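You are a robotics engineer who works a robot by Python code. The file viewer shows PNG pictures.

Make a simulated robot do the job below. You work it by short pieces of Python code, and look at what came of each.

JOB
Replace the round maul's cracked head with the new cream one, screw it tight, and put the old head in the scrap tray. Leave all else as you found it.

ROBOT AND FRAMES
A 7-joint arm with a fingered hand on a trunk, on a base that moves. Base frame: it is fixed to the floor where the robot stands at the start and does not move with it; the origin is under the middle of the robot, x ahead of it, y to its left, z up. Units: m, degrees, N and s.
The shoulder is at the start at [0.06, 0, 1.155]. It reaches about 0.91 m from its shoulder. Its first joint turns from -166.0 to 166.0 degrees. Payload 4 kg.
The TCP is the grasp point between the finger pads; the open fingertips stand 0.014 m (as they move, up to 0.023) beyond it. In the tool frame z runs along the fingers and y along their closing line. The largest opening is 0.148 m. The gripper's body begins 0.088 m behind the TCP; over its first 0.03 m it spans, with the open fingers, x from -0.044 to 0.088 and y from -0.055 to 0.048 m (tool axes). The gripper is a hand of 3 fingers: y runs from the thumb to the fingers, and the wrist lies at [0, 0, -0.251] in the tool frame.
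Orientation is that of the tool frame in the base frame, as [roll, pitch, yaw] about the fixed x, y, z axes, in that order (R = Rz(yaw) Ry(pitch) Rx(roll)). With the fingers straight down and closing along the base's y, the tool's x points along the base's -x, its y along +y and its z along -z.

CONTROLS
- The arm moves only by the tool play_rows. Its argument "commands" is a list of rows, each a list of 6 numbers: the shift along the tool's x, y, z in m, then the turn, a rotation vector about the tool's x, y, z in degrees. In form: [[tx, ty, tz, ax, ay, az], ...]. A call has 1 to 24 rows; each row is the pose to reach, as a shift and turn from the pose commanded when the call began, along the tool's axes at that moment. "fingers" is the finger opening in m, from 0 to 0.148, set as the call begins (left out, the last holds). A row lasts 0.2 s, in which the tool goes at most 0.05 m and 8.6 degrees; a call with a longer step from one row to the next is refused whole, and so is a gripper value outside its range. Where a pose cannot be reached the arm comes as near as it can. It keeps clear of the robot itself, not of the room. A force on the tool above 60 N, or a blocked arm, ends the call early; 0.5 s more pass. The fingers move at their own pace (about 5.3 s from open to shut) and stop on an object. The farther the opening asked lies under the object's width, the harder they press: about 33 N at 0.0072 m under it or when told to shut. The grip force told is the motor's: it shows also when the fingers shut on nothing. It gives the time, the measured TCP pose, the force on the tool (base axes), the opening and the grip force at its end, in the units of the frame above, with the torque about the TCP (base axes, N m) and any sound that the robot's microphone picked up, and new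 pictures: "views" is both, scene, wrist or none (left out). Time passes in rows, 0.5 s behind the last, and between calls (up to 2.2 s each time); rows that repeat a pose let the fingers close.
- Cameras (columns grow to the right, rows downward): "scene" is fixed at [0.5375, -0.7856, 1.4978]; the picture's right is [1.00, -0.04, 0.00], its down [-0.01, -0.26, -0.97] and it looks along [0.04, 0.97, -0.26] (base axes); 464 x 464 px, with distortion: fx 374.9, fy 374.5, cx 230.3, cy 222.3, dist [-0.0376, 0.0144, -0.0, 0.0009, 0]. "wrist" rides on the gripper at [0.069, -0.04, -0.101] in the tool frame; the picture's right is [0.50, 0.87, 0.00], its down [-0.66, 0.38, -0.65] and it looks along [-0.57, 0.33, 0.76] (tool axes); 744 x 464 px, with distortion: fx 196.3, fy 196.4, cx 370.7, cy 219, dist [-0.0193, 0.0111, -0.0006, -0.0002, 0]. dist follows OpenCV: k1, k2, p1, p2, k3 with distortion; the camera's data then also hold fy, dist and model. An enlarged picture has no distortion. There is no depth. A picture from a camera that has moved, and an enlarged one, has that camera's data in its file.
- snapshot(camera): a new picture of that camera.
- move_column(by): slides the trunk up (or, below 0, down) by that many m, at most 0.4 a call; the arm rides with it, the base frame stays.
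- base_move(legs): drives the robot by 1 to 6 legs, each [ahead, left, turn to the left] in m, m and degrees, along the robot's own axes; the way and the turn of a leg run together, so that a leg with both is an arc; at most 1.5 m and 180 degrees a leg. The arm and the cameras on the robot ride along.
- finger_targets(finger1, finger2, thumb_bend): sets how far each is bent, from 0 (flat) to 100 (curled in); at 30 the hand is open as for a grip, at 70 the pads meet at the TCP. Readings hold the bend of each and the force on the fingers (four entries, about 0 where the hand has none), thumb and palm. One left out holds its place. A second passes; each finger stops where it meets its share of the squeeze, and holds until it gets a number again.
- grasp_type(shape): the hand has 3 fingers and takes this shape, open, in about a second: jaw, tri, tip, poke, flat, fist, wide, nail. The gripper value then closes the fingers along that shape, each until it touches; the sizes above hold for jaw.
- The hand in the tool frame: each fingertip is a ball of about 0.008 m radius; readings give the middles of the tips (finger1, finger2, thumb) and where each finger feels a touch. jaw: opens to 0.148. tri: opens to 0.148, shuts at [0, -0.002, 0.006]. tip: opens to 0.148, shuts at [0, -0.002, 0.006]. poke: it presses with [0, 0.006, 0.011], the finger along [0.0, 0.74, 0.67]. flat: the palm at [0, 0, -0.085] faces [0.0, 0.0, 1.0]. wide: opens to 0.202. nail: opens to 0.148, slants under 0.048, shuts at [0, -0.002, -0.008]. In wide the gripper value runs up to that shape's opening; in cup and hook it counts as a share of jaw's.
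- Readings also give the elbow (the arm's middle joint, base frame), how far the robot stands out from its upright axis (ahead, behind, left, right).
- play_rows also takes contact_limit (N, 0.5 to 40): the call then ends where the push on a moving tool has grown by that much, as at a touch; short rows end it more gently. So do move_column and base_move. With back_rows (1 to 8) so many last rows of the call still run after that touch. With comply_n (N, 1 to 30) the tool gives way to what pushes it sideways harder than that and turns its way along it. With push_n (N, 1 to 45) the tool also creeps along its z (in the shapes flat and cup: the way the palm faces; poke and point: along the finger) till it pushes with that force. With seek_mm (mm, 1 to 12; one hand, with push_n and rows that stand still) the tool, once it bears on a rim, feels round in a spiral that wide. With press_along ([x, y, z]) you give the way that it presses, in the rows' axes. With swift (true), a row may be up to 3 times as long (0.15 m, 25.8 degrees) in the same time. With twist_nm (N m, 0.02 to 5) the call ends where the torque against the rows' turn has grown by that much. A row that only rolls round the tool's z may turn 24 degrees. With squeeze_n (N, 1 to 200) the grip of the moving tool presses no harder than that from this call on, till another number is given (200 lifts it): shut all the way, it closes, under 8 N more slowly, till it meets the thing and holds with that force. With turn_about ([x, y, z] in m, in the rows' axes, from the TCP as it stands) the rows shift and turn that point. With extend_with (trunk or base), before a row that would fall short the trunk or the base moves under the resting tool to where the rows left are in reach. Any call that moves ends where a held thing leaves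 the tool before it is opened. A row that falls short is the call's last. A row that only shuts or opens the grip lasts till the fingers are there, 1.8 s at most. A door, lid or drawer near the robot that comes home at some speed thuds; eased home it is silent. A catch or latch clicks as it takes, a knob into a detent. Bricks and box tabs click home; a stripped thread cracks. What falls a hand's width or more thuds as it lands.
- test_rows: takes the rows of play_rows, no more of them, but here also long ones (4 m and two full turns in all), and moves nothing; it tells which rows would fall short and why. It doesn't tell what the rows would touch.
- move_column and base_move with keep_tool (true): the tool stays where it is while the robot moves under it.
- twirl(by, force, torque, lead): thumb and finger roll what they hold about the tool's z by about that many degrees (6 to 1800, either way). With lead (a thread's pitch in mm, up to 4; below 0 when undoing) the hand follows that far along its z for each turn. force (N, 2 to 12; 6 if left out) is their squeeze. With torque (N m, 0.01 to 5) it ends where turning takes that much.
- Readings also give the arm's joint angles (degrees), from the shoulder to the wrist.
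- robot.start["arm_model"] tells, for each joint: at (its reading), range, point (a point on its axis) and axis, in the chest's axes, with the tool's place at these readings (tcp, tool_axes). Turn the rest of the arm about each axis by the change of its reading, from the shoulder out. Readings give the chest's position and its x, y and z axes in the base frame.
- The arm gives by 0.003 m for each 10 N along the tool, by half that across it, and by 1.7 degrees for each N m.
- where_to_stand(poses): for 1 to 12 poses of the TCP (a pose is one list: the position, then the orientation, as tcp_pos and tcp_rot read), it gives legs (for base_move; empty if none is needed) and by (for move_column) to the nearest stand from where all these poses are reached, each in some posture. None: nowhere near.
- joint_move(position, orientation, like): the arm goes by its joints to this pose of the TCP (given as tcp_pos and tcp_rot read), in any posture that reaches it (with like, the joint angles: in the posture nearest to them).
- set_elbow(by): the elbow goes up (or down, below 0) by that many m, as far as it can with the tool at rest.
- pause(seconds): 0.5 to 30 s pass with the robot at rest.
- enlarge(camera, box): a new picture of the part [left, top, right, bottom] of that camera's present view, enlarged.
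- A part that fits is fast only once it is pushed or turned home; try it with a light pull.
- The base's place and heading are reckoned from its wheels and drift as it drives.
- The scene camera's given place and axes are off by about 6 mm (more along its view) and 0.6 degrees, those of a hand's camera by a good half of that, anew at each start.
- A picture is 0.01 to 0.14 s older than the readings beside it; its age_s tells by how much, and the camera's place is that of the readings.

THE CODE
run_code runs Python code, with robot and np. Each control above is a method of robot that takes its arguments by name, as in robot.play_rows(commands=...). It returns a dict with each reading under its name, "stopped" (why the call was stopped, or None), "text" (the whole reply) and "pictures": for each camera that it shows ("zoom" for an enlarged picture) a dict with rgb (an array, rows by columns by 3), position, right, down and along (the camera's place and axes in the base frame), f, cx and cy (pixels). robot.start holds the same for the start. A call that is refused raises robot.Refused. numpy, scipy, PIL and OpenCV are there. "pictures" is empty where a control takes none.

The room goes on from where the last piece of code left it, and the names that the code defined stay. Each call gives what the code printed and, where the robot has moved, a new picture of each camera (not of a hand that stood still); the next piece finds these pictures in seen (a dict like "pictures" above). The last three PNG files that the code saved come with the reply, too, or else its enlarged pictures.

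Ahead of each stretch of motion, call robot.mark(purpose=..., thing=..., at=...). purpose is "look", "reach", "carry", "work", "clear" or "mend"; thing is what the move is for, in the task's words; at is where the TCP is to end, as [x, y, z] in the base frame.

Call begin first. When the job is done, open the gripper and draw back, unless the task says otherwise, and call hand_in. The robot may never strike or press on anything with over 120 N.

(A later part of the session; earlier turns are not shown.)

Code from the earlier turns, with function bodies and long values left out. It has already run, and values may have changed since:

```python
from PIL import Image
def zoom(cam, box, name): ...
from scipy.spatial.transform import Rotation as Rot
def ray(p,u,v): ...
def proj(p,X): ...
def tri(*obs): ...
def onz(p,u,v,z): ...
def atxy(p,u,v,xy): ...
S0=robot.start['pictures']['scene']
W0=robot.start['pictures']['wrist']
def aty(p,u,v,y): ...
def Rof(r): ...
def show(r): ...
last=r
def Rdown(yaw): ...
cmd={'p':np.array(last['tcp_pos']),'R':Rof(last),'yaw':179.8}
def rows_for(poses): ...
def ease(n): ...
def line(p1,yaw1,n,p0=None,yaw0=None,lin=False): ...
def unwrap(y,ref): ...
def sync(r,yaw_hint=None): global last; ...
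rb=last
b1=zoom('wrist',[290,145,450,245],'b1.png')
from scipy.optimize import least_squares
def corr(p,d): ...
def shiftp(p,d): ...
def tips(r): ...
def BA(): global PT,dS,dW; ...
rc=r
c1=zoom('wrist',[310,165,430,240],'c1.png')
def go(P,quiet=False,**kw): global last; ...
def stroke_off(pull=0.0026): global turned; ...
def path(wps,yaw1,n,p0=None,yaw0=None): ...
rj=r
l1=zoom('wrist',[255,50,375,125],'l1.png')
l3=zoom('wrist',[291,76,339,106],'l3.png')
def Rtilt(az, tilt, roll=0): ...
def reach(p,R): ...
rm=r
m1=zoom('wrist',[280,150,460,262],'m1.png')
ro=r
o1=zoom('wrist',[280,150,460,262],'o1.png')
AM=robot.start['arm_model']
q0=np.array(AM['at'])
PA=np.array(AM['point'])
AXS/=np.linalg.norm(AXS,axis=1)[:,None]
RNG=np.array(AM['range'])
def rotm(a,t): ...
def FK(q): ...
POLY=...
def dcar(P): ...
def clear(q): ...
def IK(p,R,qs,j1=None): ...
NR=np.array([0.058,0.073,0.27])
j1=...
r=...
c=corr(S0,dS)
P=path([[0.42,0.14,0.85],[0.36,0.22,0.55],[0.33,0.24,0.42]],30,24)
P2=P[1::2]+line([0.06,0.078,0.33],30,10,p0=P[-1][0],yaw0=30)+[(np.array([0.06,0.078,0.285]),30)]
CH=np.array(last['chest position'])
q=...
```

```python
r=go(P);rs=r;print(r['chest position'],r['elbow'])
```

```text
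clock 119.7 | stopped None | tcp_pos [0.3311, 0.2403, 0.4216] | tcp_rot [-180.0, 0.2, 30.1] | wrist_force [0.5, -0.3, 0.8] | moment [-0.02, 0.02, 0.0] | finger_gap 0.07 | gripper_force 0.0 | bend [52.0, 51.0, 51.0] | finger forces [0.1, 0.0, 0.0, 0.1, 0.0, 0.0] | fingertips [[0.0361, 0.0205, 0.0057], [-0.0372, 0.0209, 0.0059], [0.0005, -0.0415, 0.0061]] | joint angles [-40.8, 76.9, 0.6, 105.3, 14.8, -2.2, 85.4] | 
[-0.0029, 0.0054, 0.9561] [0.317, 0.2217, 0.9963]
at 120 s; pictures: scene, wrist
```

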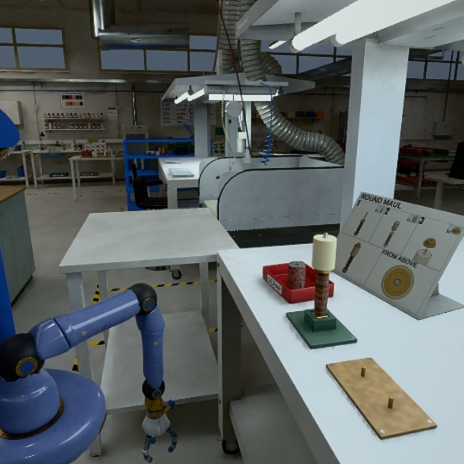

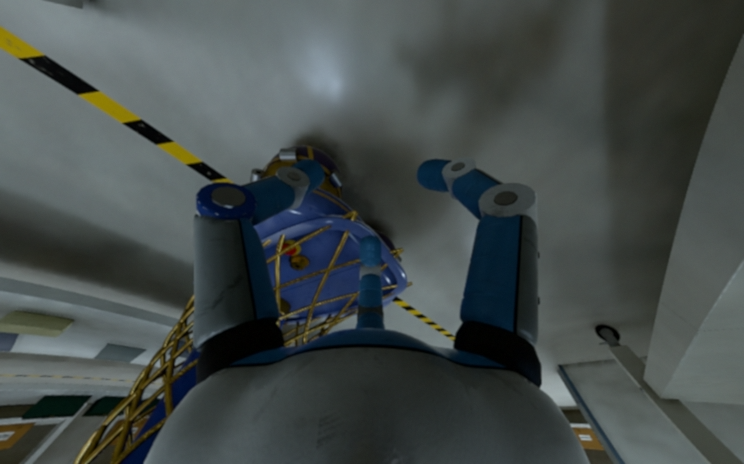

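```python
def zoomb(cam,box,name,g=0.6):
    p=robot.enlarge(camera=cam,box=box)['pictures']['zoom']
    Image.fromarray((255*(p['rgb']/255.)**g).astype('uint8')).save(name);return p
s1=zoomb('wrist',[235,205,425,323],'s1.png')
s2=zoomb('wrist',[265,237,329,277],'s2.png')
s3=zoomb('wrist',[40,270,350,464],'s3.png')
```

```text
at 120 s; pictures: s1.png, s2.png, s3.png
```

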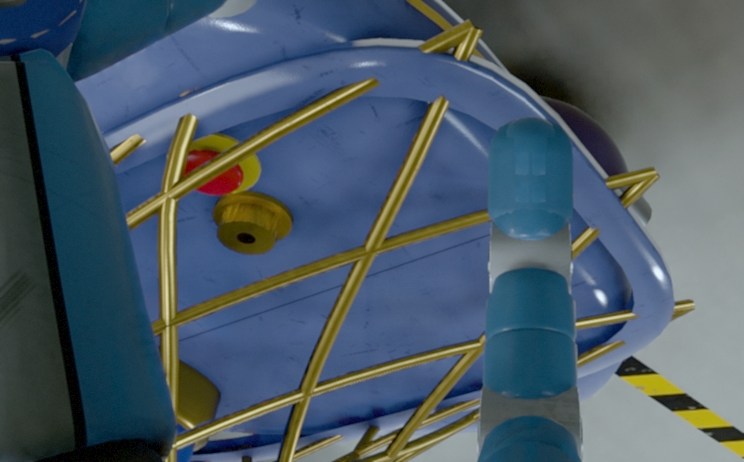

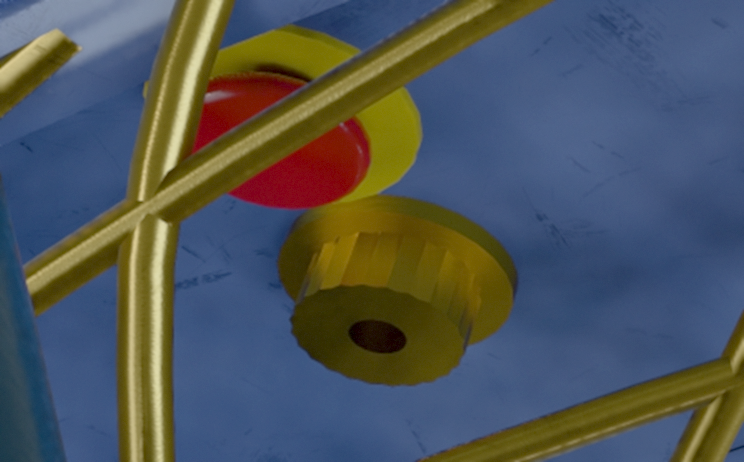

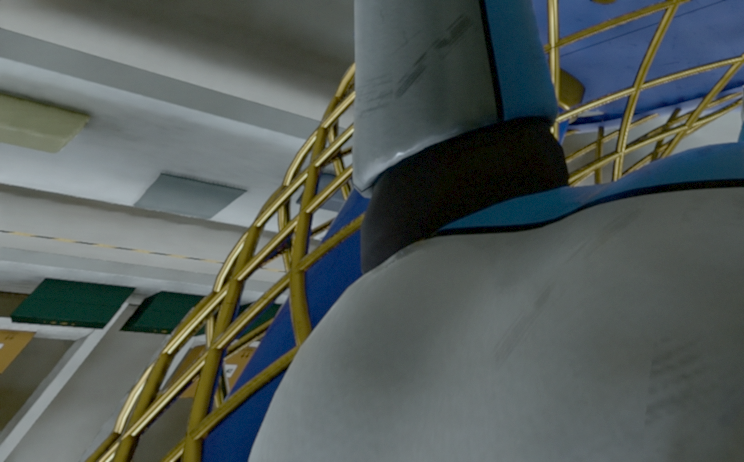

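```python
def rebase(p,ch0,h0,ch1,h1):
    R=Rot.from_euler('z',h1-h0,degrees=True);q=dict(p)
    q['position']=R.apply(p['position']-np.r_[ch0[:2],0])+np.r_[ch1[:2],0]
    for k in('right','down','along'):q[k]=R.apply(p[k])
    return q
print(rs['chest axes'])
cl3=rebase(corr(l3,dW),[0.3411,0.0037],-0.2,rs['chest position'],-0.6);cl1=rebase(corr(l1,dW),[0.3411,0.0037],-0.2,rs['chest position'],-0.6)
cs1,cs2=corr(s1,dW),corr(s2,dW)
NT,e=tri((cl3,302,253),(cs2,377,336));print('nut top',NT,e)
print('button',tri((cl3,408,155),(cs2,280,150)))
for z in (0.25,0.26,0.27,0.28): print(z,onz(cs2,377,336,z),np.linalg.norm(onz(cs2,290,320,z)-onz(cs2,466,345,z)),np.linalg.norm(onz(cs2,278,262,z-.012)-onz(cs2,514,296,z-.012)))
print('X1',tri((cl1,386,211),(cs1,168,198)))
print('X2',tri((cl1,298,242),(cs1,369,250)))
print('X3',tri((cl1,203,148),(cs1,168,323)))
print('end a',tri((cl1,516,317),(cs1,374,82)))
print('end b',tri((cl1,435,203),(cs1,188,119)))
print('X4',tri((cl1,200,281),(cs1,305,393)))
```

```text
[[1.0, -0.0097, 0.0], [0.0097, 1.0, -0.0001], [0.0, 0.0001, 1.0]]
nut top [0.0568 0.083  0.2755] [0.0022, 0.0022]
button (array([0.07  , 0.1255, 0.2667]), [0.0015, 0.0015])
0.25 [0.0241 0.0623 0.25  ] 0.035298428181081885 0.04818361021587242
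0.26 [0.0367 0.0713 0.26  ] 0.034015970754884106 0.0465061447278392
0.27 [0.0493 0.0803 0.27  ] 0.03273351332868634 0.044828679239806116
0.28 [0.0619 0.0893 0.28  ] 0.03145105590248864 0.04315121375177301
X1 (array([0.0684, 0.1394, 0.2924]), [0.0039, 0.0039])
X2 (array([0.0411, 0.0272, 0.2296]), [0.0376, 0.0376])
X3 (array([-0.05  ,  0.0642,  0.2783]), [0.0178, 0.0178])
end a (array([0.1839, 0.1345, 0.2646]), [0.0025, 0.0025])
end b (array([0.0933, 0.1618, 0.2691]), [0.0031, 0.0031])
X4 (array([-0.0073, -0.0133,  0.2996]), [0.0221, 0.0221])
at 120 s; pictures: none, as the robot has not moved
```

```python
from scipy.spatial.transform import Slerp
def lineR(p1,R1,n,p0=None,R0=None,lin=False):
    p0=cmd['p'] if p0 is None else np.array(p0);R0=cmd['R'] if R0 is None else R0
    s=np.arange(1,n+1)/n if lin else ease(n);sl=Slerp([0,1],Rot.concatenate([R0,R1]))
    return [(p0+(np.array(p1)-p0)*a,sl(min(a,1.0))) for a in s]
def lean(yaw,az,t):
    a=np.radians(az);return Rot.from_rotvec(np.array([-np.sin(a),np.cos(a),0])*t,degrees=True)*Rdown(yaw)
for xy,t in [((0.058,0.086),0),((0.058,0.086),4),((0.14,0.12),0),((0.2,0.1),0)]:
    R=lean(30,55,t)
    A=lineR([*xy,0.31],R,10)+lineR([*xy,0.274],R,12,p0=[*xy,0.31],R0=R,lin=True)
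    print(xy,t,robot.test_rows(commands=rows_for(A))['text'])
```

```text
(0.058, 0.086) 0 would fall short: row 18, 19, 20, 21, 22 (row 18: the arm would meet the robot's body; short by 0.004 m and 0.0 degrees; no clear posture reaches the last pose from here; it does with the base -0.3 m ahead and 0.0 to the left; with extend_with the robot looks for a place from which the rows are in reach)
fingertips at the last pose, as now bent (base frame): [[0.098, 0.086, 0.271], [0.035, 0.049, 0.27], [0.036, 0.122, 0.27]]
(0.058, 0.086) 4 would fall short: row 22 (row 22: the arm would meet the robot's body; short by 0.004 m and 0.0 degrees; no clear posture reaches the last pose from here; it does with the base -0.141 m ahead and -0.141 to the left; with extend_with the robot looks for a place from which the rows are in reach)
fingertips at the last pose, as now bent (base frame): [[0.098, 0.085, 0.269], [0.035, 0.049, 0.273], [0.035, 0.122, 0.269]]
(0.14, 0.12) 0 every row is in reach
fingertips at the last pose, as now bent (base frame): [[0.18, 0.12, 0.271], [0.117, 0.083, 0.27], [0.118, 0.156, 0.27]]
(0.2, 0.1) 0 every row is in reach
fingertips at the last pose, as now bent (base frame): [[0.24, 0.1, 0.271], [0.177, 0.063, 0.27], [0.178, 0.136, 0.27]]
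at 120 s; pictures: scene, wrist
```

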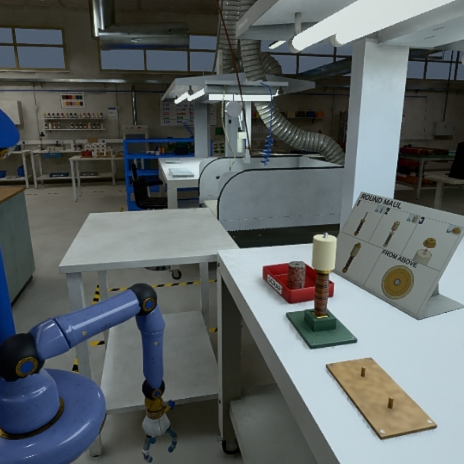

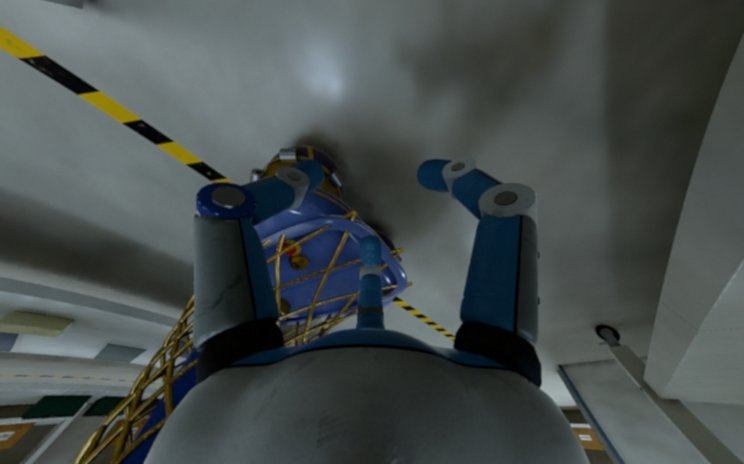

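```python
def goR(A,quiet=False,**kw):
    global last
    r=robot.play_rows(commands=rows_for(A),**kw);last=r
    if r['stopped'] or kw.get('push_n'):
        sync(r)
    else:
        cmd['p']=np.array(A[-1][0],float);cmd['R']=A[-1][1];cmd['yaw']=unwrap(A[-1][1].as_euler('xyz',degrees=True)[2],cmd['yaw'])
    cmd['j7']=r['joint angles'][6]
    if not quiet: show(r);print('mean',r.get('mean force'),'touch',r.get('touch'),'chest',r['chest position'],'heard',r.get('heard'))
    extra=[k for k in r if k not in robot.start and k not in('mean force','touch','heard')]
    for k in extra: print(k,r[k])
    return r
r=robot.move_column(by=-0.015);cmd['p']=cmd['p']+[0,0,-0.015];show(r)
R=lean(43,55,1.5)
A=lineR([0.20,0.17,0.318],R,8,lin=True)+lineR([0.06,0.087,0.305],R,10,p0=[0.20,0.17,0.318],R0=R,lin=True)
t=robot.test_rows(commands=rows_for(A+lineR([0.058,0.086,0.277],R,5,p0=A[-1][0],R0=R)))['text'];print(t)
r=goR(A+[A[-1]]*2,fingers=0.05,contact_limit=5);ru=r
u1=zoomb('wrist',[290,145,450,245],'u1.png')
```

```text
clock 120.5 | stopped None | tcp_pos [0.3294, 0.2397, 0.4079] | tcp_rot [-180.0, 0.2, 30.1] | wrist_force [-0.3, -0.2, 0.4] | moment [-0.03, 0.02, -0.02] | finger_gap 0.07 | gripper_force 0.0 | bend [52.0, 51.0, 51.0] | finger forces [0.0, 0.0, 0.0, 0.0, 0.1, 0.0] | fingertips [[0.0361, 0.0205, 0.0057], [-0.0372, 0.0209, 0.0059], [0.0005, -0.0415, 0.0061]] | joint angles [-40.9, 76.9, 0.6, 105.3, 15.0, -2.3, 85.4] | 
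every row is in reach
fingertips at the last pose, as now bent (base frame): [[0.098, 0.095, 0.273], [0.044, 0.045, 0.274], [0.029, 0.116, 0.272]]
clock 135.2 | stopped None | tcp_pos [0.0606, 0.0861, 0.3074] | tcp_rot [179.7, 1.5, 42.8] | wrist_force [0.0, 0.7, -0.3] | moment [0.01, 0.0, -0.01] | finger_gap 0.0492 | gripper_force 0.0 | bend [57.0, 57.0, 57.0] | finger forces [0.0, 0.1, 0.0, 0.1, 0.0, 0.0] | fingertips [[0.0282, 0.0157, 0.0058], [-0.0282, 0.0157, 0.0064], [-0.0005, -0.0323, 0.0058]] | joint angles [-86.7, 108.8, 0.0, 120.1, -0.9, -47.7, 133.9] | 
mean [-0.24, 0.26, -0.02] touch None chest [-0.0029, 0.0046, 0.941] heard None
joints allow a turn about the tool's z of [0.0, -20.0]
at 135 s; pictures: scene, wrist, u1.png
```

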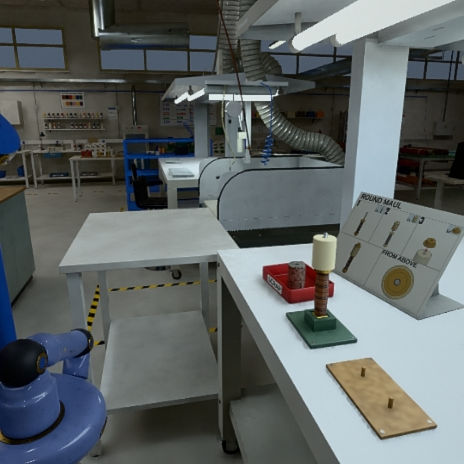

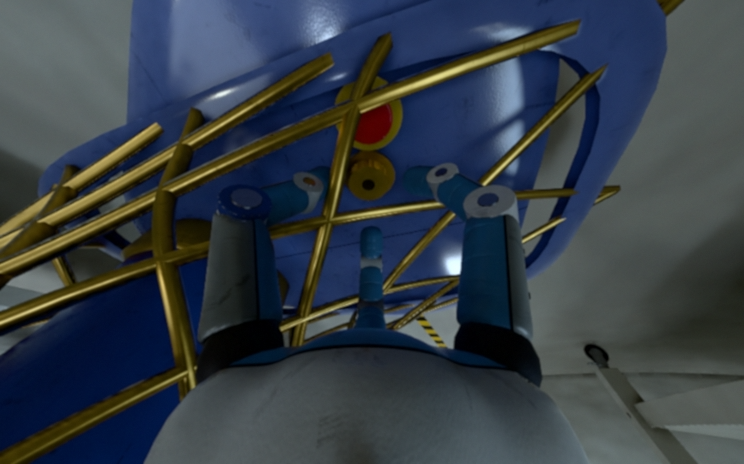

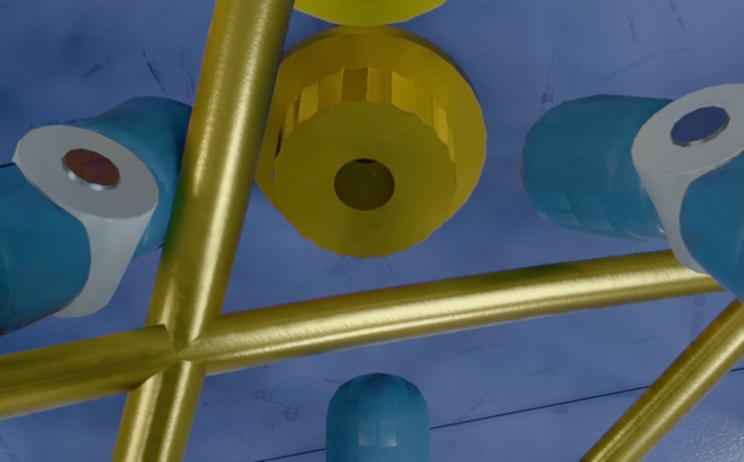

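```python
u2=zoomb('wrist',[330,148,410,204],'u2.png')
cu=corr(u1,dW)
print(tri((cu,364.5,184.5),(cs2,377,336)),tri((cu,364.5,184.5),(cs2,377,336),(cl3,302,253)))
def circ(c,X,r,n=np.array([0,0,1.])):
    a=np.linspace(0,2*np.pi,120);e1=np.cross(n,[0,1,0]);e1/=np.linalg.norm(e1);e2=np.cross(n,e1)
    return proj(c,X+r*(np.cos(a)[:,None]*e1+np.sin(a)[:,None]*e2))
def bbox(c,X,r):
    q=circ(c,X,r);return np.r_[q.min(0),q.max(0)].round(1)
cb=corr(b1,dW);Xb=onz(cb,377.5,203.5,1.2569);print('ref',bbox(cb,Xb,0.016),bbox(cb,Xb-[0,0,0.012],0.022),bbox(cb,Xb,0.0052))
for z in (0.272,0.276,0.280):
    X=onz(cu,364.5,184.5,z);print(X,bbox(cu,X,0.016),bbox(cu,X-[0,0,0.012],0.022),Rof(ru).inv().apply(X-ru['tcp_pos']))
```

```text
(array([0.0579, 0.0868, 0.2768]), [0.0003, 0.0003]) (array([0.0569, 0.0838, 0.2748]), [0.0019, 0.0017, 0.003])
ref [284.1 117.9 471.1 278.2] [256.8  50.6 500.2 265.8] [347.2 177.  407.8 228.8]
[0.0569 0.0843 0.272 ] [273.8 101.4 455.2 257.2] [247.8  35.4 484.4 245.2] [-0.003  -0.0014  0.0355]
[0.0577 0.0867 0.276 ] [271.1  98.7 458.  259.3] [244.4  30.8 487.9 246.8] [-0.0009 -0.0026  0.0314]
[0.0586 0.0891 0.28  ] [268.1  95.9 460.9 261.4] [240.8  25.8 491.5 248.5] [ 0.0013 -0.0037  0.0274]
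at 135 s; pictures: u2.png
```

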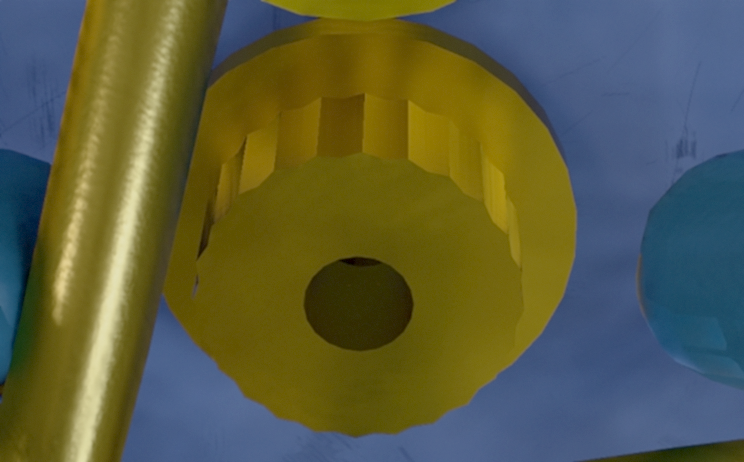

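```python
p=cmd['p']+np.array([0.0576,0.0864,0.2775])-ru['tcp_pos']
R=lean(43,75,1.0)
A=lineR(p,R,8)
print(robot.test_rows(commands=rows_for(A))['text'])
r=goR(A+[A[-1]]*2,fingers=0.044,contact_limit=4);rv=r
v1=zoomb('wrist',[310,165,430,240],'v1.png')
```

```text
every row is in reach
fingertips at the last pose, as now bent (base frame): [[0.088, 0.094, 0.271], [0.047, 0.056, 0.271], [0.034, 0.111, 0.271]]
clock 137.3 | stopped None | tcp_pos [0.0558, 0.0867, 0.28] | tcp_rot [179.3, 1.0, 42.8] | wrist_force [-0.1, 0.2, 0.2] | moment [0.0, -0.01, 0.02] | finger_gap 0.0434 | gripper_force 0.1 | bend [58.0, 58.0, 58.0] | finger forces [0.0, 0.1, 0.1, 0.0, 0.0, 0.0] | fingertips [[0.0258, 0.0143, 0.006], [-0.0257, 0.0155, 0.0055], [0.0001, -0.0302, 0.007]] | joint angles [-87.6, 112.4, 0.7, 114.1, 0.6, -45.3, 133.6] | 
mean [-0.08, 0.38, -0.46] touch None chest [-0.0029, 0.0046, 0.9406] heard None
joints allow a turn about the tool's z of [20.0, -20.0]
at 137 s; pictures: scene, wrist, v1.png
```

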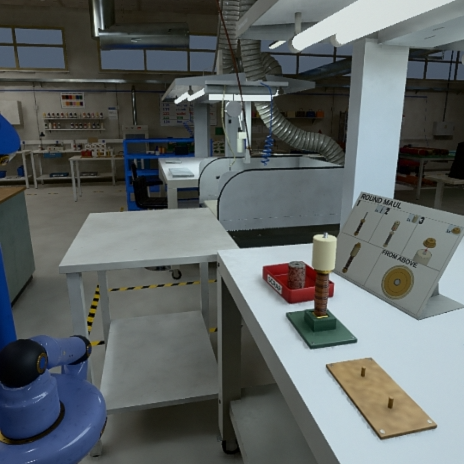

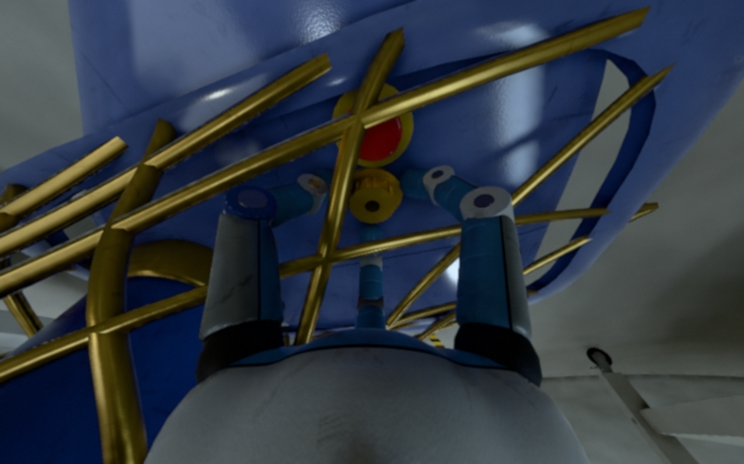

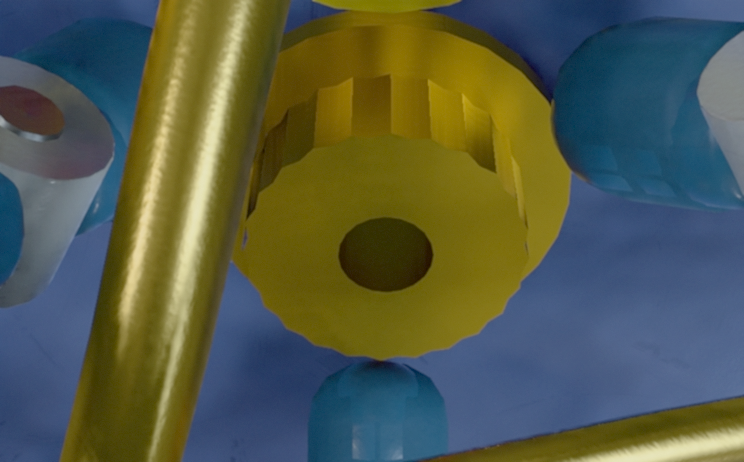

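```python
cv_=corr(v1,dW);cc=corr(c1,dW)
Xc=onz(cc,364.5,242,1.2569);print('ref',bbox(cc,Xc,0.016),bbox(cc,Xc-[0,0,0.012],0.022),Rof(rc).inv().apply(Xc-rc['tcp_pos']))
for z in (0.272,0.274,0.276):
    X=onz(cv_,386,254.5,z);print(X,bbox(cv_,X,0.016),bbox(cv_,X-[0,0,0.012],0.022),Rof(rv).inv().apply(X-rv['tcp_pos']))
print(tri((cu,364.5,184.5),(cv_,386,254.5)))
for d in (0,0.001,0.002,0.003,0.005,0.008):
    print(d,robot.test_rows(commands=rows_for([(cmd['p']-[0,0,d],cmd['R'])]))['text'][:330])
```

```text
ref [219.6 115.5 509.2 350.1] [178.5   8.1 552.1 323.6] [-0.0002 -0.0028  0.0032]
[0.0567 0.0828 0.272 ] [247.5 137.  524.8 355.2] [206.6  31.4 565.7 326.8] [-0.0018  0.0033  0.0081]
[0.0571 0.0844 0.274 ] [244.9 134.6 527.4 356.9] [203.5  27.  568.9 327.9] [-0.0005  0.0025  0.006 ]
[0.0576 0.0859 0.276 ] [242.2 132.2 530.  358.7] [200.2  22.5 572.2 329.1] [0.0008 0.0018 0.004 ]
(array([0.0588, 0.0898, 0.2812]), [0.0, 0.0])
0 every row is in reach
fingertips at the last pose, as now bent (base frame): [[0.086, 0.093, 0.272], [0.048, 0.058, 0.273], [0.036, 0.108, 0.272]]
0.001 every row is in reach
fingertips at the last pose, as now bent (base frame): [[0.086, 0.093, 0.271], [0.048, 0.058, 0.272], [0.036, 0.108, 0.271]]
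0.002 every row is in reach
fingertips at the last pose, as now bent (base frame): [[0.086, 0.093, 0.27], [0.048, 0.058, 0.271], [0.036, 0.108, 0.27]]
0.003 would fall short: row 1 (row 1: the arm would meet the robot's body; short by 0.003 m and 0.0 degrees; no clear posture reaches the last pose from here; it does with the base -0.141 m ahead and -0.141 to the left; with extend_with the robot looks for a place from which the rows are in reach)
fingertips at the last pose, as now b
0.005 would fall short: row 1 (row 1: the arm would meet the robot's body; short by 0.005 m and 0.0 degrees; no clear posture reaches the last pose from here; it does with the base -0.141 m ahead and -0.141 to the left; with extend_with the robot looks for a place from which the rows are in reach)
fingertips at the last pose, as now b
0.008 would fall short: row 1 (row 1: the arm would meet the robot's body; short by 0.008 m and 0.0 degrees; no clear posture reaches the last pose from here; it does with the base -0.141 m ahead and -0.141 to the left and the trunk moved by -0.3; with extend_with the robot looks for a place from which the rows are in reach)
fingertip
at 137 s; pictures: scene, wrist
```

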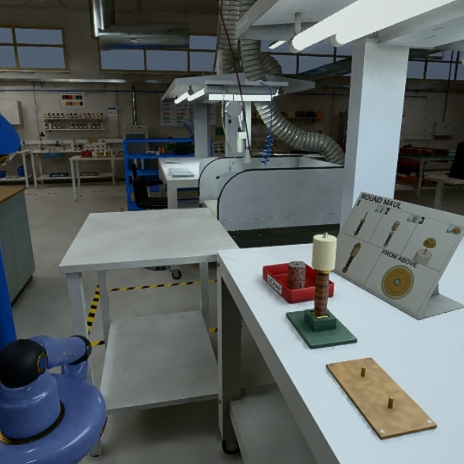

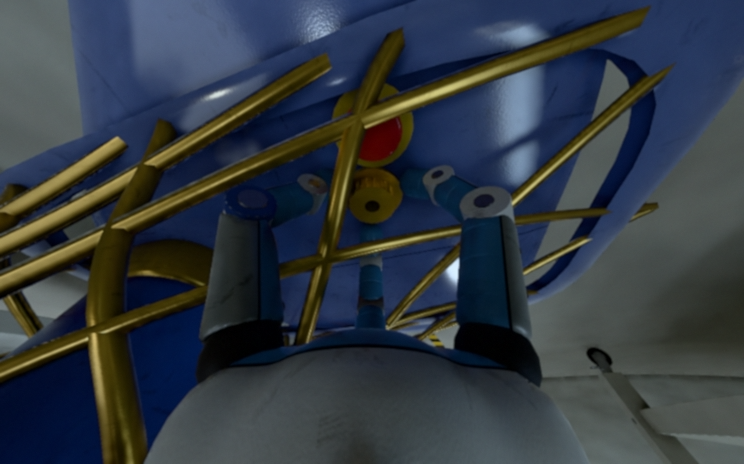

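```python
d=cmd['R'].apply([0.0005,0.003,0]);d[2]=0
p=cmd['p']+d
r=goR(lineR(p,cmd['R'],2)+[(p,cmd['R'])])
try:
    r=robot.move_column(by=-0.0025,contact_limit=3);print(r['text']);last=r
    cmd['p']=cmd['p']+[0,0,-0.0025]
except robot.Refused as e: print('refused',e)
rw=last
w1=zoomb('wrist',[310,165,430,240],'w1.png')
```

```text
clock 137.8 | stopped None | tcp_pos [0.0558, 0.0867, 0.28] | tcp_rot [179.3, 1.0, 42.8] | wrist_force [-0.2, 1.1, -0.1] | moment [0.01, 0.02, 0.02] | finger_gap 0.0434 | gripper_force 0.0 | bend [58.0, 58.0, 58.0] | finger forces [0.1, 0.0, 0.1, 0.0, 0.0, 0.0] | fingertips [[0.0258, 0.0143, 0.006], [-0.0257, 0.0155, 0.0055], [0.0001, -0.0302, 0.007]] | joint angles [-87.6, 112.4, 0.7, 114.1, 0.6, -45.3, 133.6] | 
mean None touch None chest [-0.0029, 0.0046, 0.9406] heard None
out of reach, approached as far as the arm can row 2 (row 2: the arm would meet the robot's body; short by 0.003 m and 0.0 degrees)
joints allow a turn about the tool's z of [0.0, 0.0]
clock: 138.5
tcp_pos: [0.0571, 0.0864, 0.2773]
tcp_rot: [179.3, 1.0, 42.8]
wrist_force: [0.2, -1.2, -0.3]
moment: [0.02, 0.01, 0.0]
finger_gap: 0.0434
gripper_force: 0.0
shape: tri
bend: [58.0, 58.0, 58.0]
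finger forces: [0.0, 0.0, 0.1, 0.1, 0.0, 0.0]
fingertips: [[0.0258, 0.0143, 0.006], [-0.0257, 0.0155, 0.0055], [0.0001, -0.0302, 0.007]]
joint angles: [-87.6, 112.7, 0.7, 113.7, 0.6, -45.1, 133.5]
elbow: [0.0708, 0.2999, 0.7771]
out of reach, approached as far as the arm can: row 1 (row 1: the arm would meet the robot's body; short by 0.001 m and 0.0 degrees)
trunk travel left (down, up): [-0.374, 0.216]
robot x, y, heading: [-0.0012, 0.0041, -0.6]
stands out: [0.261, 0.285, 0.367, 0.27]
chest position: [-0.0029, 0.0046, 0.9406]
chest axes: [[1.0, -0.0097, 0.0], [0.0097, 1.0, -0.0002], [0.0, 0.0002, 1.0]]
at 139 s; pictures: scene, wrist, w1.png
```

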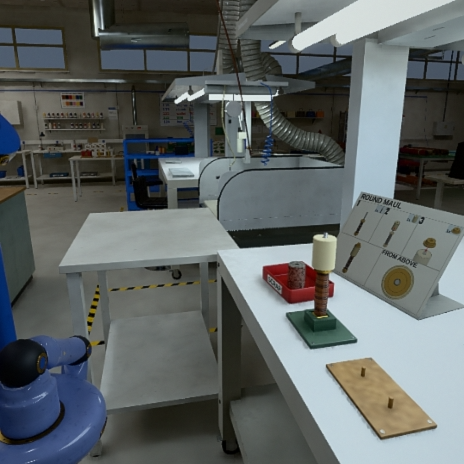

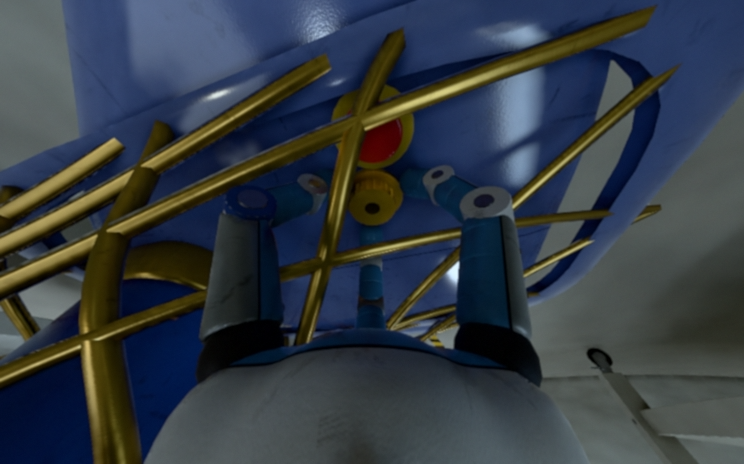

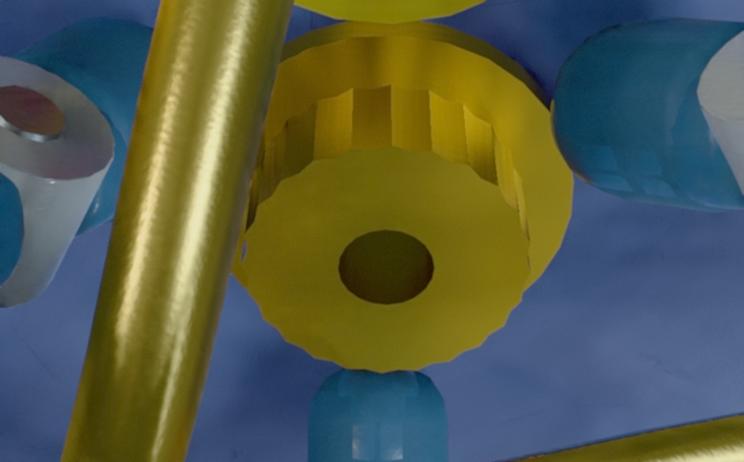

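```python
sync(rw)
cw=corr(w1,dW)
for z in (0.274,0.275,0.276):
    X=onz(cw,386,267,z);print(X,bbox(cw,X,0.016),Rof(rw).inv().apply(X-rw['tcp_pos']))
for row in ([0,0,0,0,0,0],[0.0005,0.003,0,0,0,0],[0.001,0.006,0,0,0,0],[0.001,0.006,-0.0004,0,0,0],[0.001,0.006,-0.001,0,0,0],[0.001,0.006,-0.002,0,0,0]):
    print(row,robot.test_rows(commands=[row])['text'][:200].replace('\n',' '))
print(Rof(rw).apply([0.0005,0.003,0]),tips(rw))
```

```text
[0.0565 0.0854 0.274 ] [242.2 145.8 530.3 370.4] [-0.001   0.0003  0.0033]
[0.0568 0.0862 0.275 ] [240.8 144.5 531.7 371.4] [-0.0003 -0.0001  0.0023]
[0.057 0.087 0.276] [239.4 143.2 533.1 372.3] [ 0.0004 -0.0005  0.0013]
[0, 0, 0, 0, 0, 0] every row is in reach fingertips at the last pose, as now bent (base frame): [[0.086, 0.093, 0.271], [0.048, 0.058, 0.272], [0.036, 0.108, 0.271]]
[0.0005, 0.003, 0, 0, 0, 0] every row is in reach fingertips at the last pose, as now bent (base frame): [[0.089, 0.091, 0.271], [0.051, 0.056, 0.272], [0.039, 0.106, 0.271]]
[0.001, 0.006, 0, 0, 0, 0] every row is in reach fingertips at the last pose, as now bent (base frame): [[0.091, 0.089, 0.271], [0.053, 0.054, 0.272], [0.041, 0.105, 0.271]]
[0.001, 0.006, -0.0004, 0, 0, 0] every row is in reach fingertips at the last pose, as now bent (base frame): [[0.091, 0.089, 0.272], [0.053, 0.054, 0.272], [0.041, 0.105, 0.271]]
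[0.001, 0.006, -0.001, 0, 0, 0] every row is in reach fingertips at the last pose, as now bent (base frame): [[0.091, 0.089, 0.272], [0.053, 0.054, 0.273], [0.041, 0.105, 0.272]]
[0.001, 0.006, -0.002, 0, 0, 0] every row is in reach fingertips at the last pose, as now bent (base frame): [[0.091, 0.089, 0.273], [0.053, 0.054, 0.274], [0.041, 0.105, 0.273]]
[ 0.0024 -0.0019  0.    ] [[0.0857 0.0933 0.271 ]
 [0.0488 0.0575 0.2724]
 [0.0366 0.1085 0.2699]]
at 139 s; pictures: scene, wrist
```

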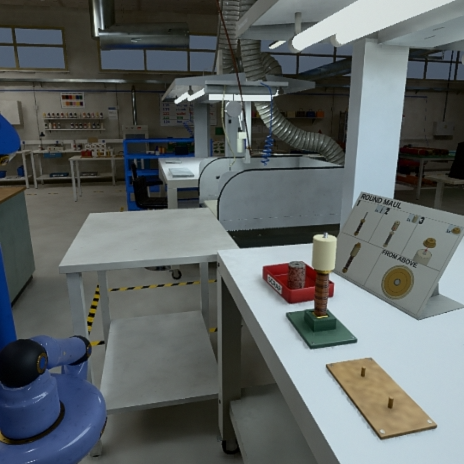

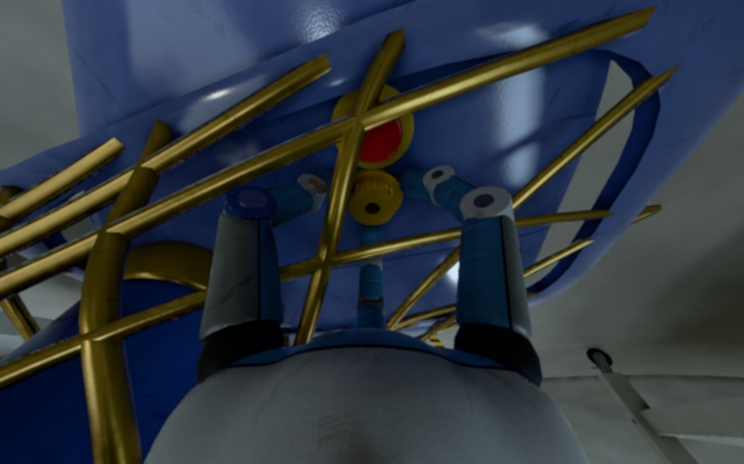

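```python
def toolcam(p):
    q=dict(p);q['position']=np.array([0.0685,-0.0396,-0.101])
    R0=Rof(robot.start).inv()
    for k in('right','down','along'):q[k]=R0.apply(W0[k])
    return corr(q,dW)
print(Rof(robot.start).inv().apply(W0['position']-robot.start['tcp_pos']))
for pp,rr in [(b1,rb),(c1,rc),(j1,rj),(m1,rm),(o1,ro),(u1,ru),(v1,rv),(w1,rw)]: print(Rof(rr).inv().apply(pp['position']-rr['tcp_pos']))
tc=toolcam(w1)
for n,u,v,zs in [('c1',364.5,242,[.003]),('d1',388,250,[.003]),('f1',388,246,[.0035]),('g1',377,240,[.0045]),('g1b',383,247,[.003]),('last',395.5,260,[.003]),('v1',386,254.5,[.0045]),('w1',386,267,[.002,.003,.004])]:
    for z in zs:
        X=onz(tc,u,v,z);print(n,X,bbox(tc,X,0.016))
tj=toolcam(j1)
print('old head',onz(tj,377,313,-0.0184),'cream',onz(tj,368,305,-0.018))
```

```text
[ 0.0679 -0.0392 -0.1007]
[ 0.0682 -0.0394 -0.1022]
[ 0.0679 -0.0408 -0.1015]
Traceback (most recent call last):
  File "code58", line 7, in <module>
    for pp,rr in [(b1,rb),(c1,rc),(j1,rj),(m1,rm),(o1,ro),(u1,ru),(v1,rv),(w1,rw)]: print(Rof(rr).inv().apply(pp['position']-rr['tcp_pos']))
                                                                                                              ~~^^^^^^^^^^^^
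TypeError: 'int' object is not subscriptable
at 139 s; pictures: none, as the robot has not moved
```

```python
for pp,rr in [(m1,rm),(o1,ro),(u1,ru),(v1,rv),(w1,rw)]: print(Rof(rr).inv().apply(pp['position']-rr['tcp_pos']))
tc=toolcam(w1)
for n,u,v,zs in [('c1',364.5,242,[.003]),('d1',388,250,[.003]),('f1',388,246,[.0035]),('g1',377,240,[.0045]),('g1b',383,247,[.003]),('last',395.5,260,[.003]),('v1',386,254.5,[.0045]),('w1',386,267,[.002,.003,.004])]:
    for z in zs:
        X=onz(tc,u,v,z);print(n,X,bbox(tc,X,0.016))
tj=toolcam(o1)
print('old head',onz(tj,377,313,-0.0184),'cream',onz(tj,368,305,-0.018))
```

```text
[ 0.0684 -0.0399 -0.1002]
[ 0.0686 -0.0395 -0.1006]
[ 0.0684 -0.0401 -0.1005]
[ 0.0692 -0.0389 -0.1006]
[ 0.0683 -0.0408 -0.1002]
c1 [ 0.0008 -0.0023  0.003 ] [218.7 115.  510.5 350.5]
d1 [0.0011 0.0005 0.003 ] [243.  124.4 533.3 357.4]
f1 [0.0013 0.0004 0.0035] [243.3 120.3 533.1 353.5]
g1 [ 0.0007 -0.0007  0.0045] [233.1 114.5 521.2 347.4]
g1b [ 0.0012 -0.0002  0.003 ] [237.7 120.8 528.6 354.8]
last [0.0003 0.0019 0.003 ] [251.5 136.1 539.9 366. ]
v1 [-0.0005  0.0012  0.0045] [243.5 131.5 528.9 359.9]
w1 [-0.0004  0.0011  0.002 ] [241.4 143.1 531.  372.9]
w1 [-0.0011  0.0015  0.003 ] [242.7 144.4 529.6 372. ]
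w1 [-0.0017  0.0019  0.004 ] [244.1 145.6 528.3 371.1]
old head [ 0.0016 -0.0007 -0.0184] cream [ 0.002  -0.0024 -0.018 ]
at 139 s; pictures: none, as the robot has not moved
```

```python
def rel(rows,**kw):
    global last
    r=robot.play_rows(commands=rows,**kw);last=r
    d=np.array(rows[-1],float)
    if r['stopped'] or kw.get('push_n'): sync(r)
    else:
        cmd['p']=cmd['p']+cmd['R'].apply(d[:3]);cmd['R']=cmd['R']*Rot.from_rotvec(d[3:],degrees=True)
    cmd['j7']=r['joint angles'][6]
    show(r);print('mean',r.get('mean force'),'touch',r.get('touch'),'heard',r.get('heard'))
    for k in r:
        if k.startswith('out of'): print(k,r[k])
    return r
r=rel([[-0.0018,0.0018,-0.0002,0,0,0]]*2,fingers=0.037)
w2=zoomb('wrist',[310,165,430,240],'w2.png')
```

```text
clock 139.4 | stopped None | tcp_pos [0.0566, 0.0833, 0.2769] | tcp_rot [179.3, 1.0, 42.8] | wrist_force [-0.3, 0.9, 1.1] | moment [-0.01, 0.0, 0.01] | finger_gap 0.0357 | gripper_force 0.0 | bend [63.0, 63.0, 61.0] | finger forces [1.6, 0.5, 0.0, 0.0, 0.3, 0.0] | fingertips [[0.0194, 0.0111, 0.0038], [-0.0184, 0.0108, 0.004], [-0.0001, -0.0232, 0.0046]] | joint angles [-87.5, 113.0, 0.7, 113.8, 0.6, -45.6, 133.4] | 
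mean None touch [[0.016, 0.0068, 0.0082], [-0.013, 0.0072, 0.0044], [-0.0009, -0.0158, 0.0053]] heard None
at 139 s; pictures: scene, wrist, w2.png
```

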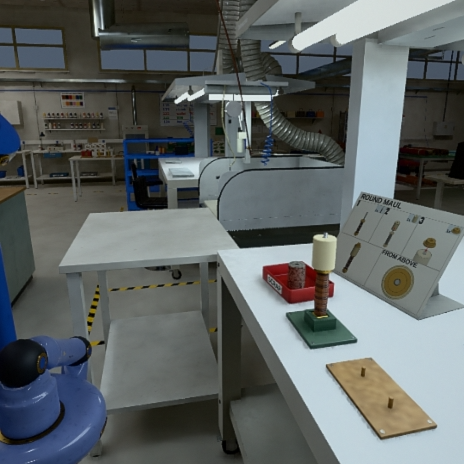

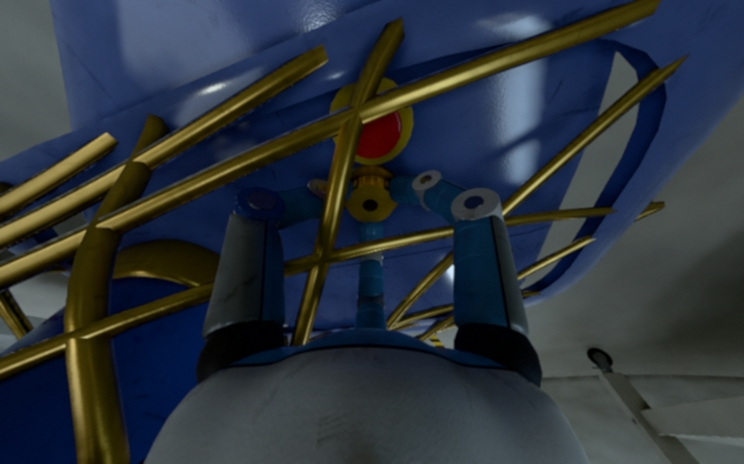

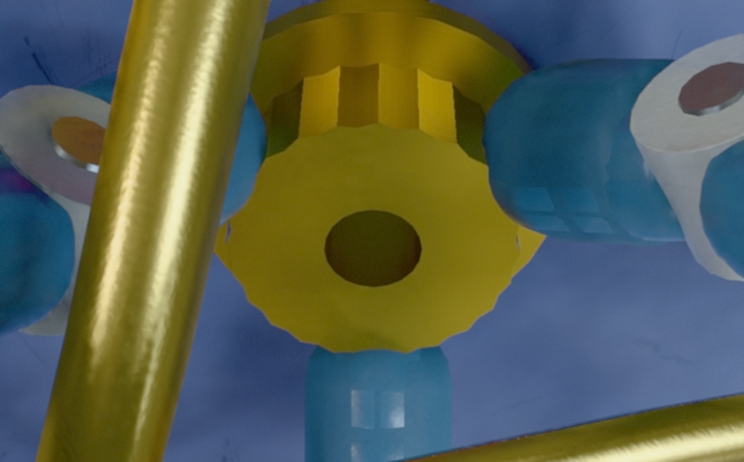

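```python
r=rel([[0,0,0,0,0,0]]*4,fingers=0.028,squeeze_n=35)
w3=zoomb('wrist',[310,165,430,240],'w3.png')
```

```text
clock 140.9 | stopped None | tcp_pos [0.0566, 0.0837, 0.277] | tcp_rot [179.3, 1.0, 42.8] | wrist_force [0.6, 0.7, 0.8] | moment [0.0, -0.03, -0.01] | finger_gap 0.0334 | gripper_force 24.9 | bend [63.0, 65.0, 61.0] | finger forces [19.2, 23.0, 0.0, 0.0, 22.1, 0.0] | fingertips [[0.019, 0.0109, 0.0042], [-0.0165, 0.0098, 0.0029], [0.0, -0.0219, 0.0042]] | joint angles [-87.6, 113.0, 0.7, 113.8, 0.7, -45.6, 133.4] | 
mean [0.05, 0.43, 0.42] touch [[0.0163, 0.0133, 0.0137], [-0.0135, 0.0062, 0.005], [-0.0015, -0.0186, 0.0067]] heard None
at 141 s; pictures: scene, wrist, w3.png
```

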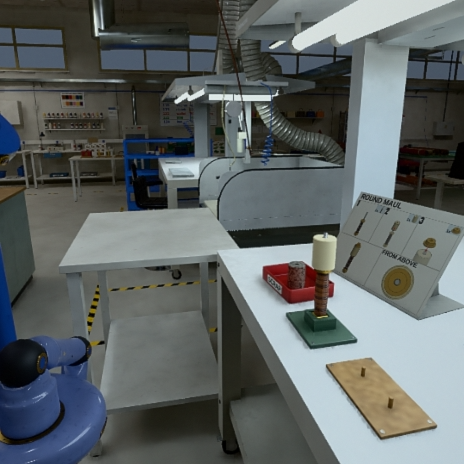

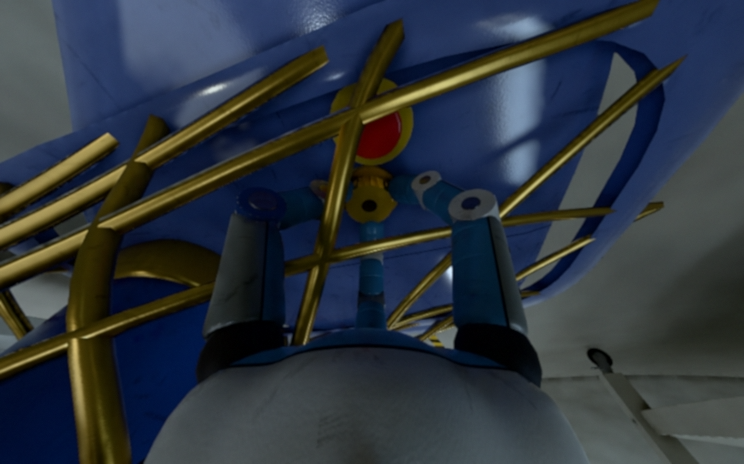

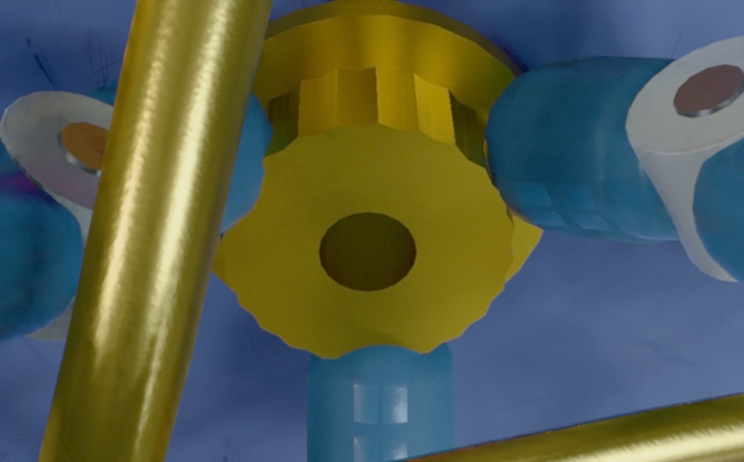

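```python
r=rel([[0,0,0,0,0,0],[0,0,-0.0016,0,0,0],[0,0,-0.0016,0,0,0]],fingers=0.041)
w4=zoomb('wrist',[310,165,430,240],'w4.png')
```

```text
clock 142.6 | stopped None | tcp_pos [0.056, 0.0835, 0.2785] | tcp_rot [179.3, 1.0, 42.8] | wrist_force [0.2, 0.2, -0.1] | moment [0.01, 0.01, 0.0] | finger_gap 0.0406 | gripper_force 0.2 | bend [59.0, 60.0, 59.0] | finger forces [0.1, 0.0, 0.1, 0.0, 0.1, 0.1] | fingertips [[0.0236, 0.0139, 0.0064], [-0.0238, 0.014, 0.0053], [0.0001, -0.0283, 0.0055]] | joint angles [-87.5, 112.8, 0.7, 114.2, 0.7, -45.7, 133.3] | 
mean None touch None heard None
at 143 s; pictures: scene, wrist, w4.png
```

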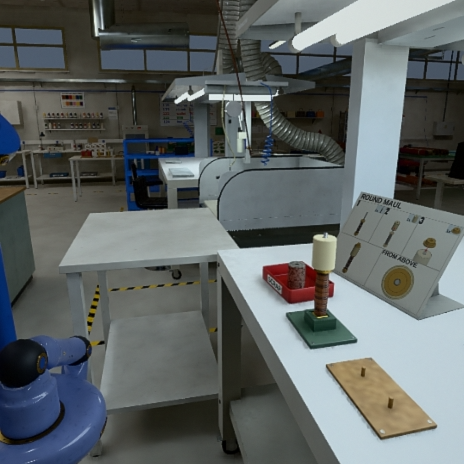

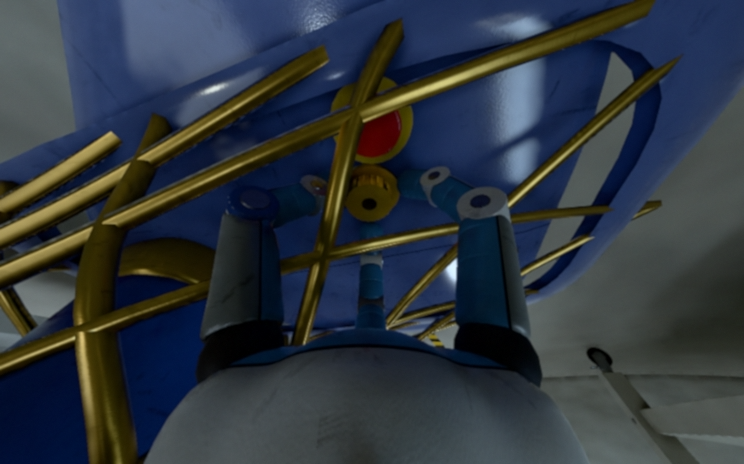

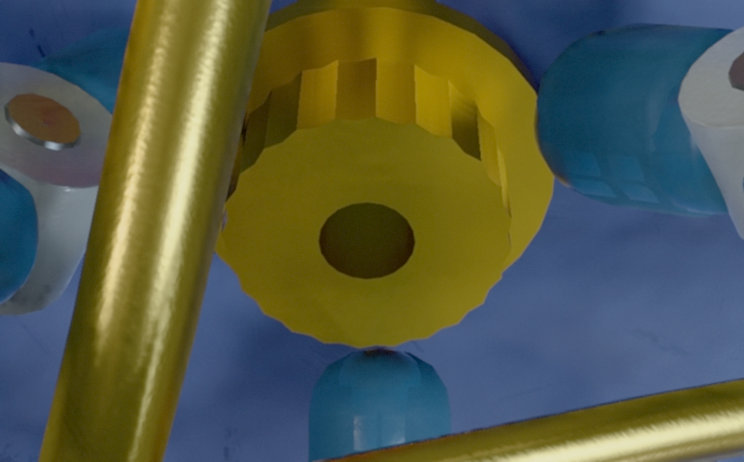

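```python
r=rel([[-0.0005,-0.0009,-0.0002,0,0,0]]*5,fingers=0.027,squeeze_n=10)
w5=zoomb('wrist',[310,165,430,240],'w5.png')
```

```text
clock 143.8 | stopped None | tcp_pos [0.0551, 0.0838, 0.2785] | tcp_rot [179.3, 1.0, 42.8] | wrist_force [0.8, 0.2, 0.3] | moment [-0.01, 0.01, 0.0] | finger_gap 0.0315 | gripper_force 7.1 | bend [63.0, 63.0, 62.0] | finger forces [4.2, 3.8, 0.0, 0.1, 4.1, 0.0] | fingertips [[0.0182, 0.0111, 0.0054], [-0.0189, 0.0117, 0.0047], [-0.0003, -0.0225, 0.0054]] | joint angles [-87.6, 112.7, 0.9, 114.3, 0.9, -45.8, 133.3] | 
mean [-0.04, 0.04, 0.31] touch [[0.0134, 0.0075, 0.0054], [-0.0136, 0.0072, 0.0045], [-0.0011, -0.0159, 0.0044]] heard None
at 144 s; pictures: scene, wrist, w5.png
```

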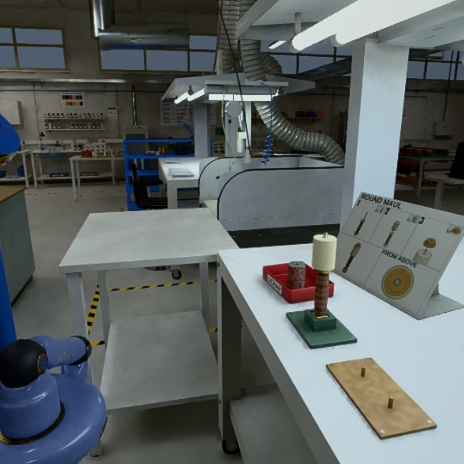

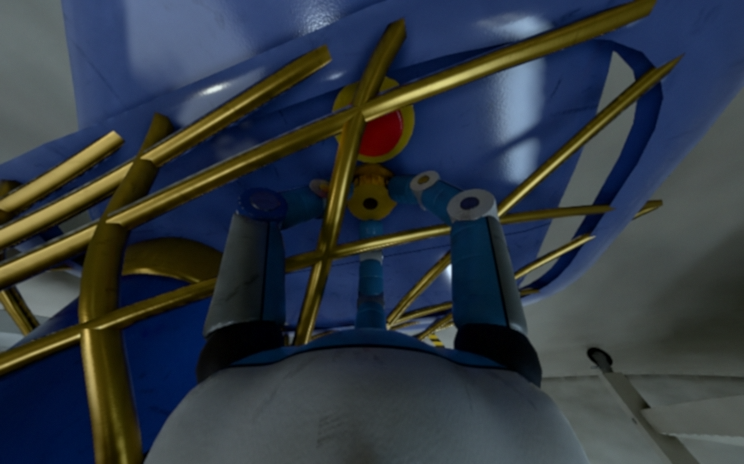

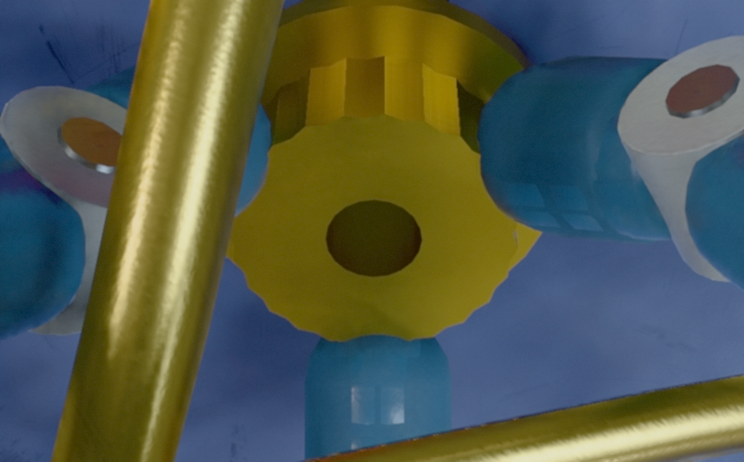

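```python
r=rel([[0,0,-0.001*i,0,0,0] for i in (1,2,3,4,5,5,5)])
w6=zoomb('wrist',[310,165,430,240],'w6.png')
r=robot.pause(seconds=3);show(r);print(r.get('mean force'),r.get('touch'))
w7=zoomb('wrist',[310,165,430,240],'w7.png')
```

```text
clock 145.3 | stopped None | tcp_pos [0.0557, 0.0834, 0.2847] | tcp_rot [179.3, 1.0, 42.8] | wrist_force [0.7, 0.2, -1.5] | moment [-0.01, 0.01, 0.03] | finger_gap 0.0307 | gripper_force 7.4 | bend [63.0, 63.0, 62.0] | finger forces [4.8, 4.2, 0.0, 0.0, 4.7, 0.0] | fingertips [[0.0181, 0.0109, 0.0053], [-0.0189, 0.0117, 0.0047], [-0.0003, -0.0225, 0.0054]] | joint angles [-87.3, 112.1, 0.8, 115.2, 0.8, -46.1, 133.1] | 
mean [0.1, -0.25, -1.05] touch [[0.0131, 0.0078, 0.005], [-0.0143, 0.0075, 0.0052], [-0.0011, -0.0159, 0.0048]] heard None
clock 148.3 | stopped None | tcp_pos [0.0557, 0.0833, 0.2847] | tcp_rot [179.3, 1.0, 42.8] | wrist_force [-0.3, 0.5, -1.3] | moment [-0.02, 0.03, 0.01] | finger_gap 0.0302 | gripper_force 7.6 | bend [64.0, 63.0, 62.0] | finger forces [5.1, 3.9, 0.0, 0.0, 5.2, 0.0] | fingertips [[0.0181, 0.0109, 0.0053], [-0.0191, 0.0097, 0.0047], [-0.0003, -0.0225, 0.0054]] | joint angles [-87.3, 112.1, 0.8, 115.2, 0.8, -46.1, 133.1] | 
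[0.04, -0.11, -1.12] [[0.0137, 0.0072, 0.0055], [-0.0133, 0.007, 0.0054], [-0.0008, -0.016, 0.0051]]
at 148 s; pictures: scene, wrist, w6.png, w7.png
```

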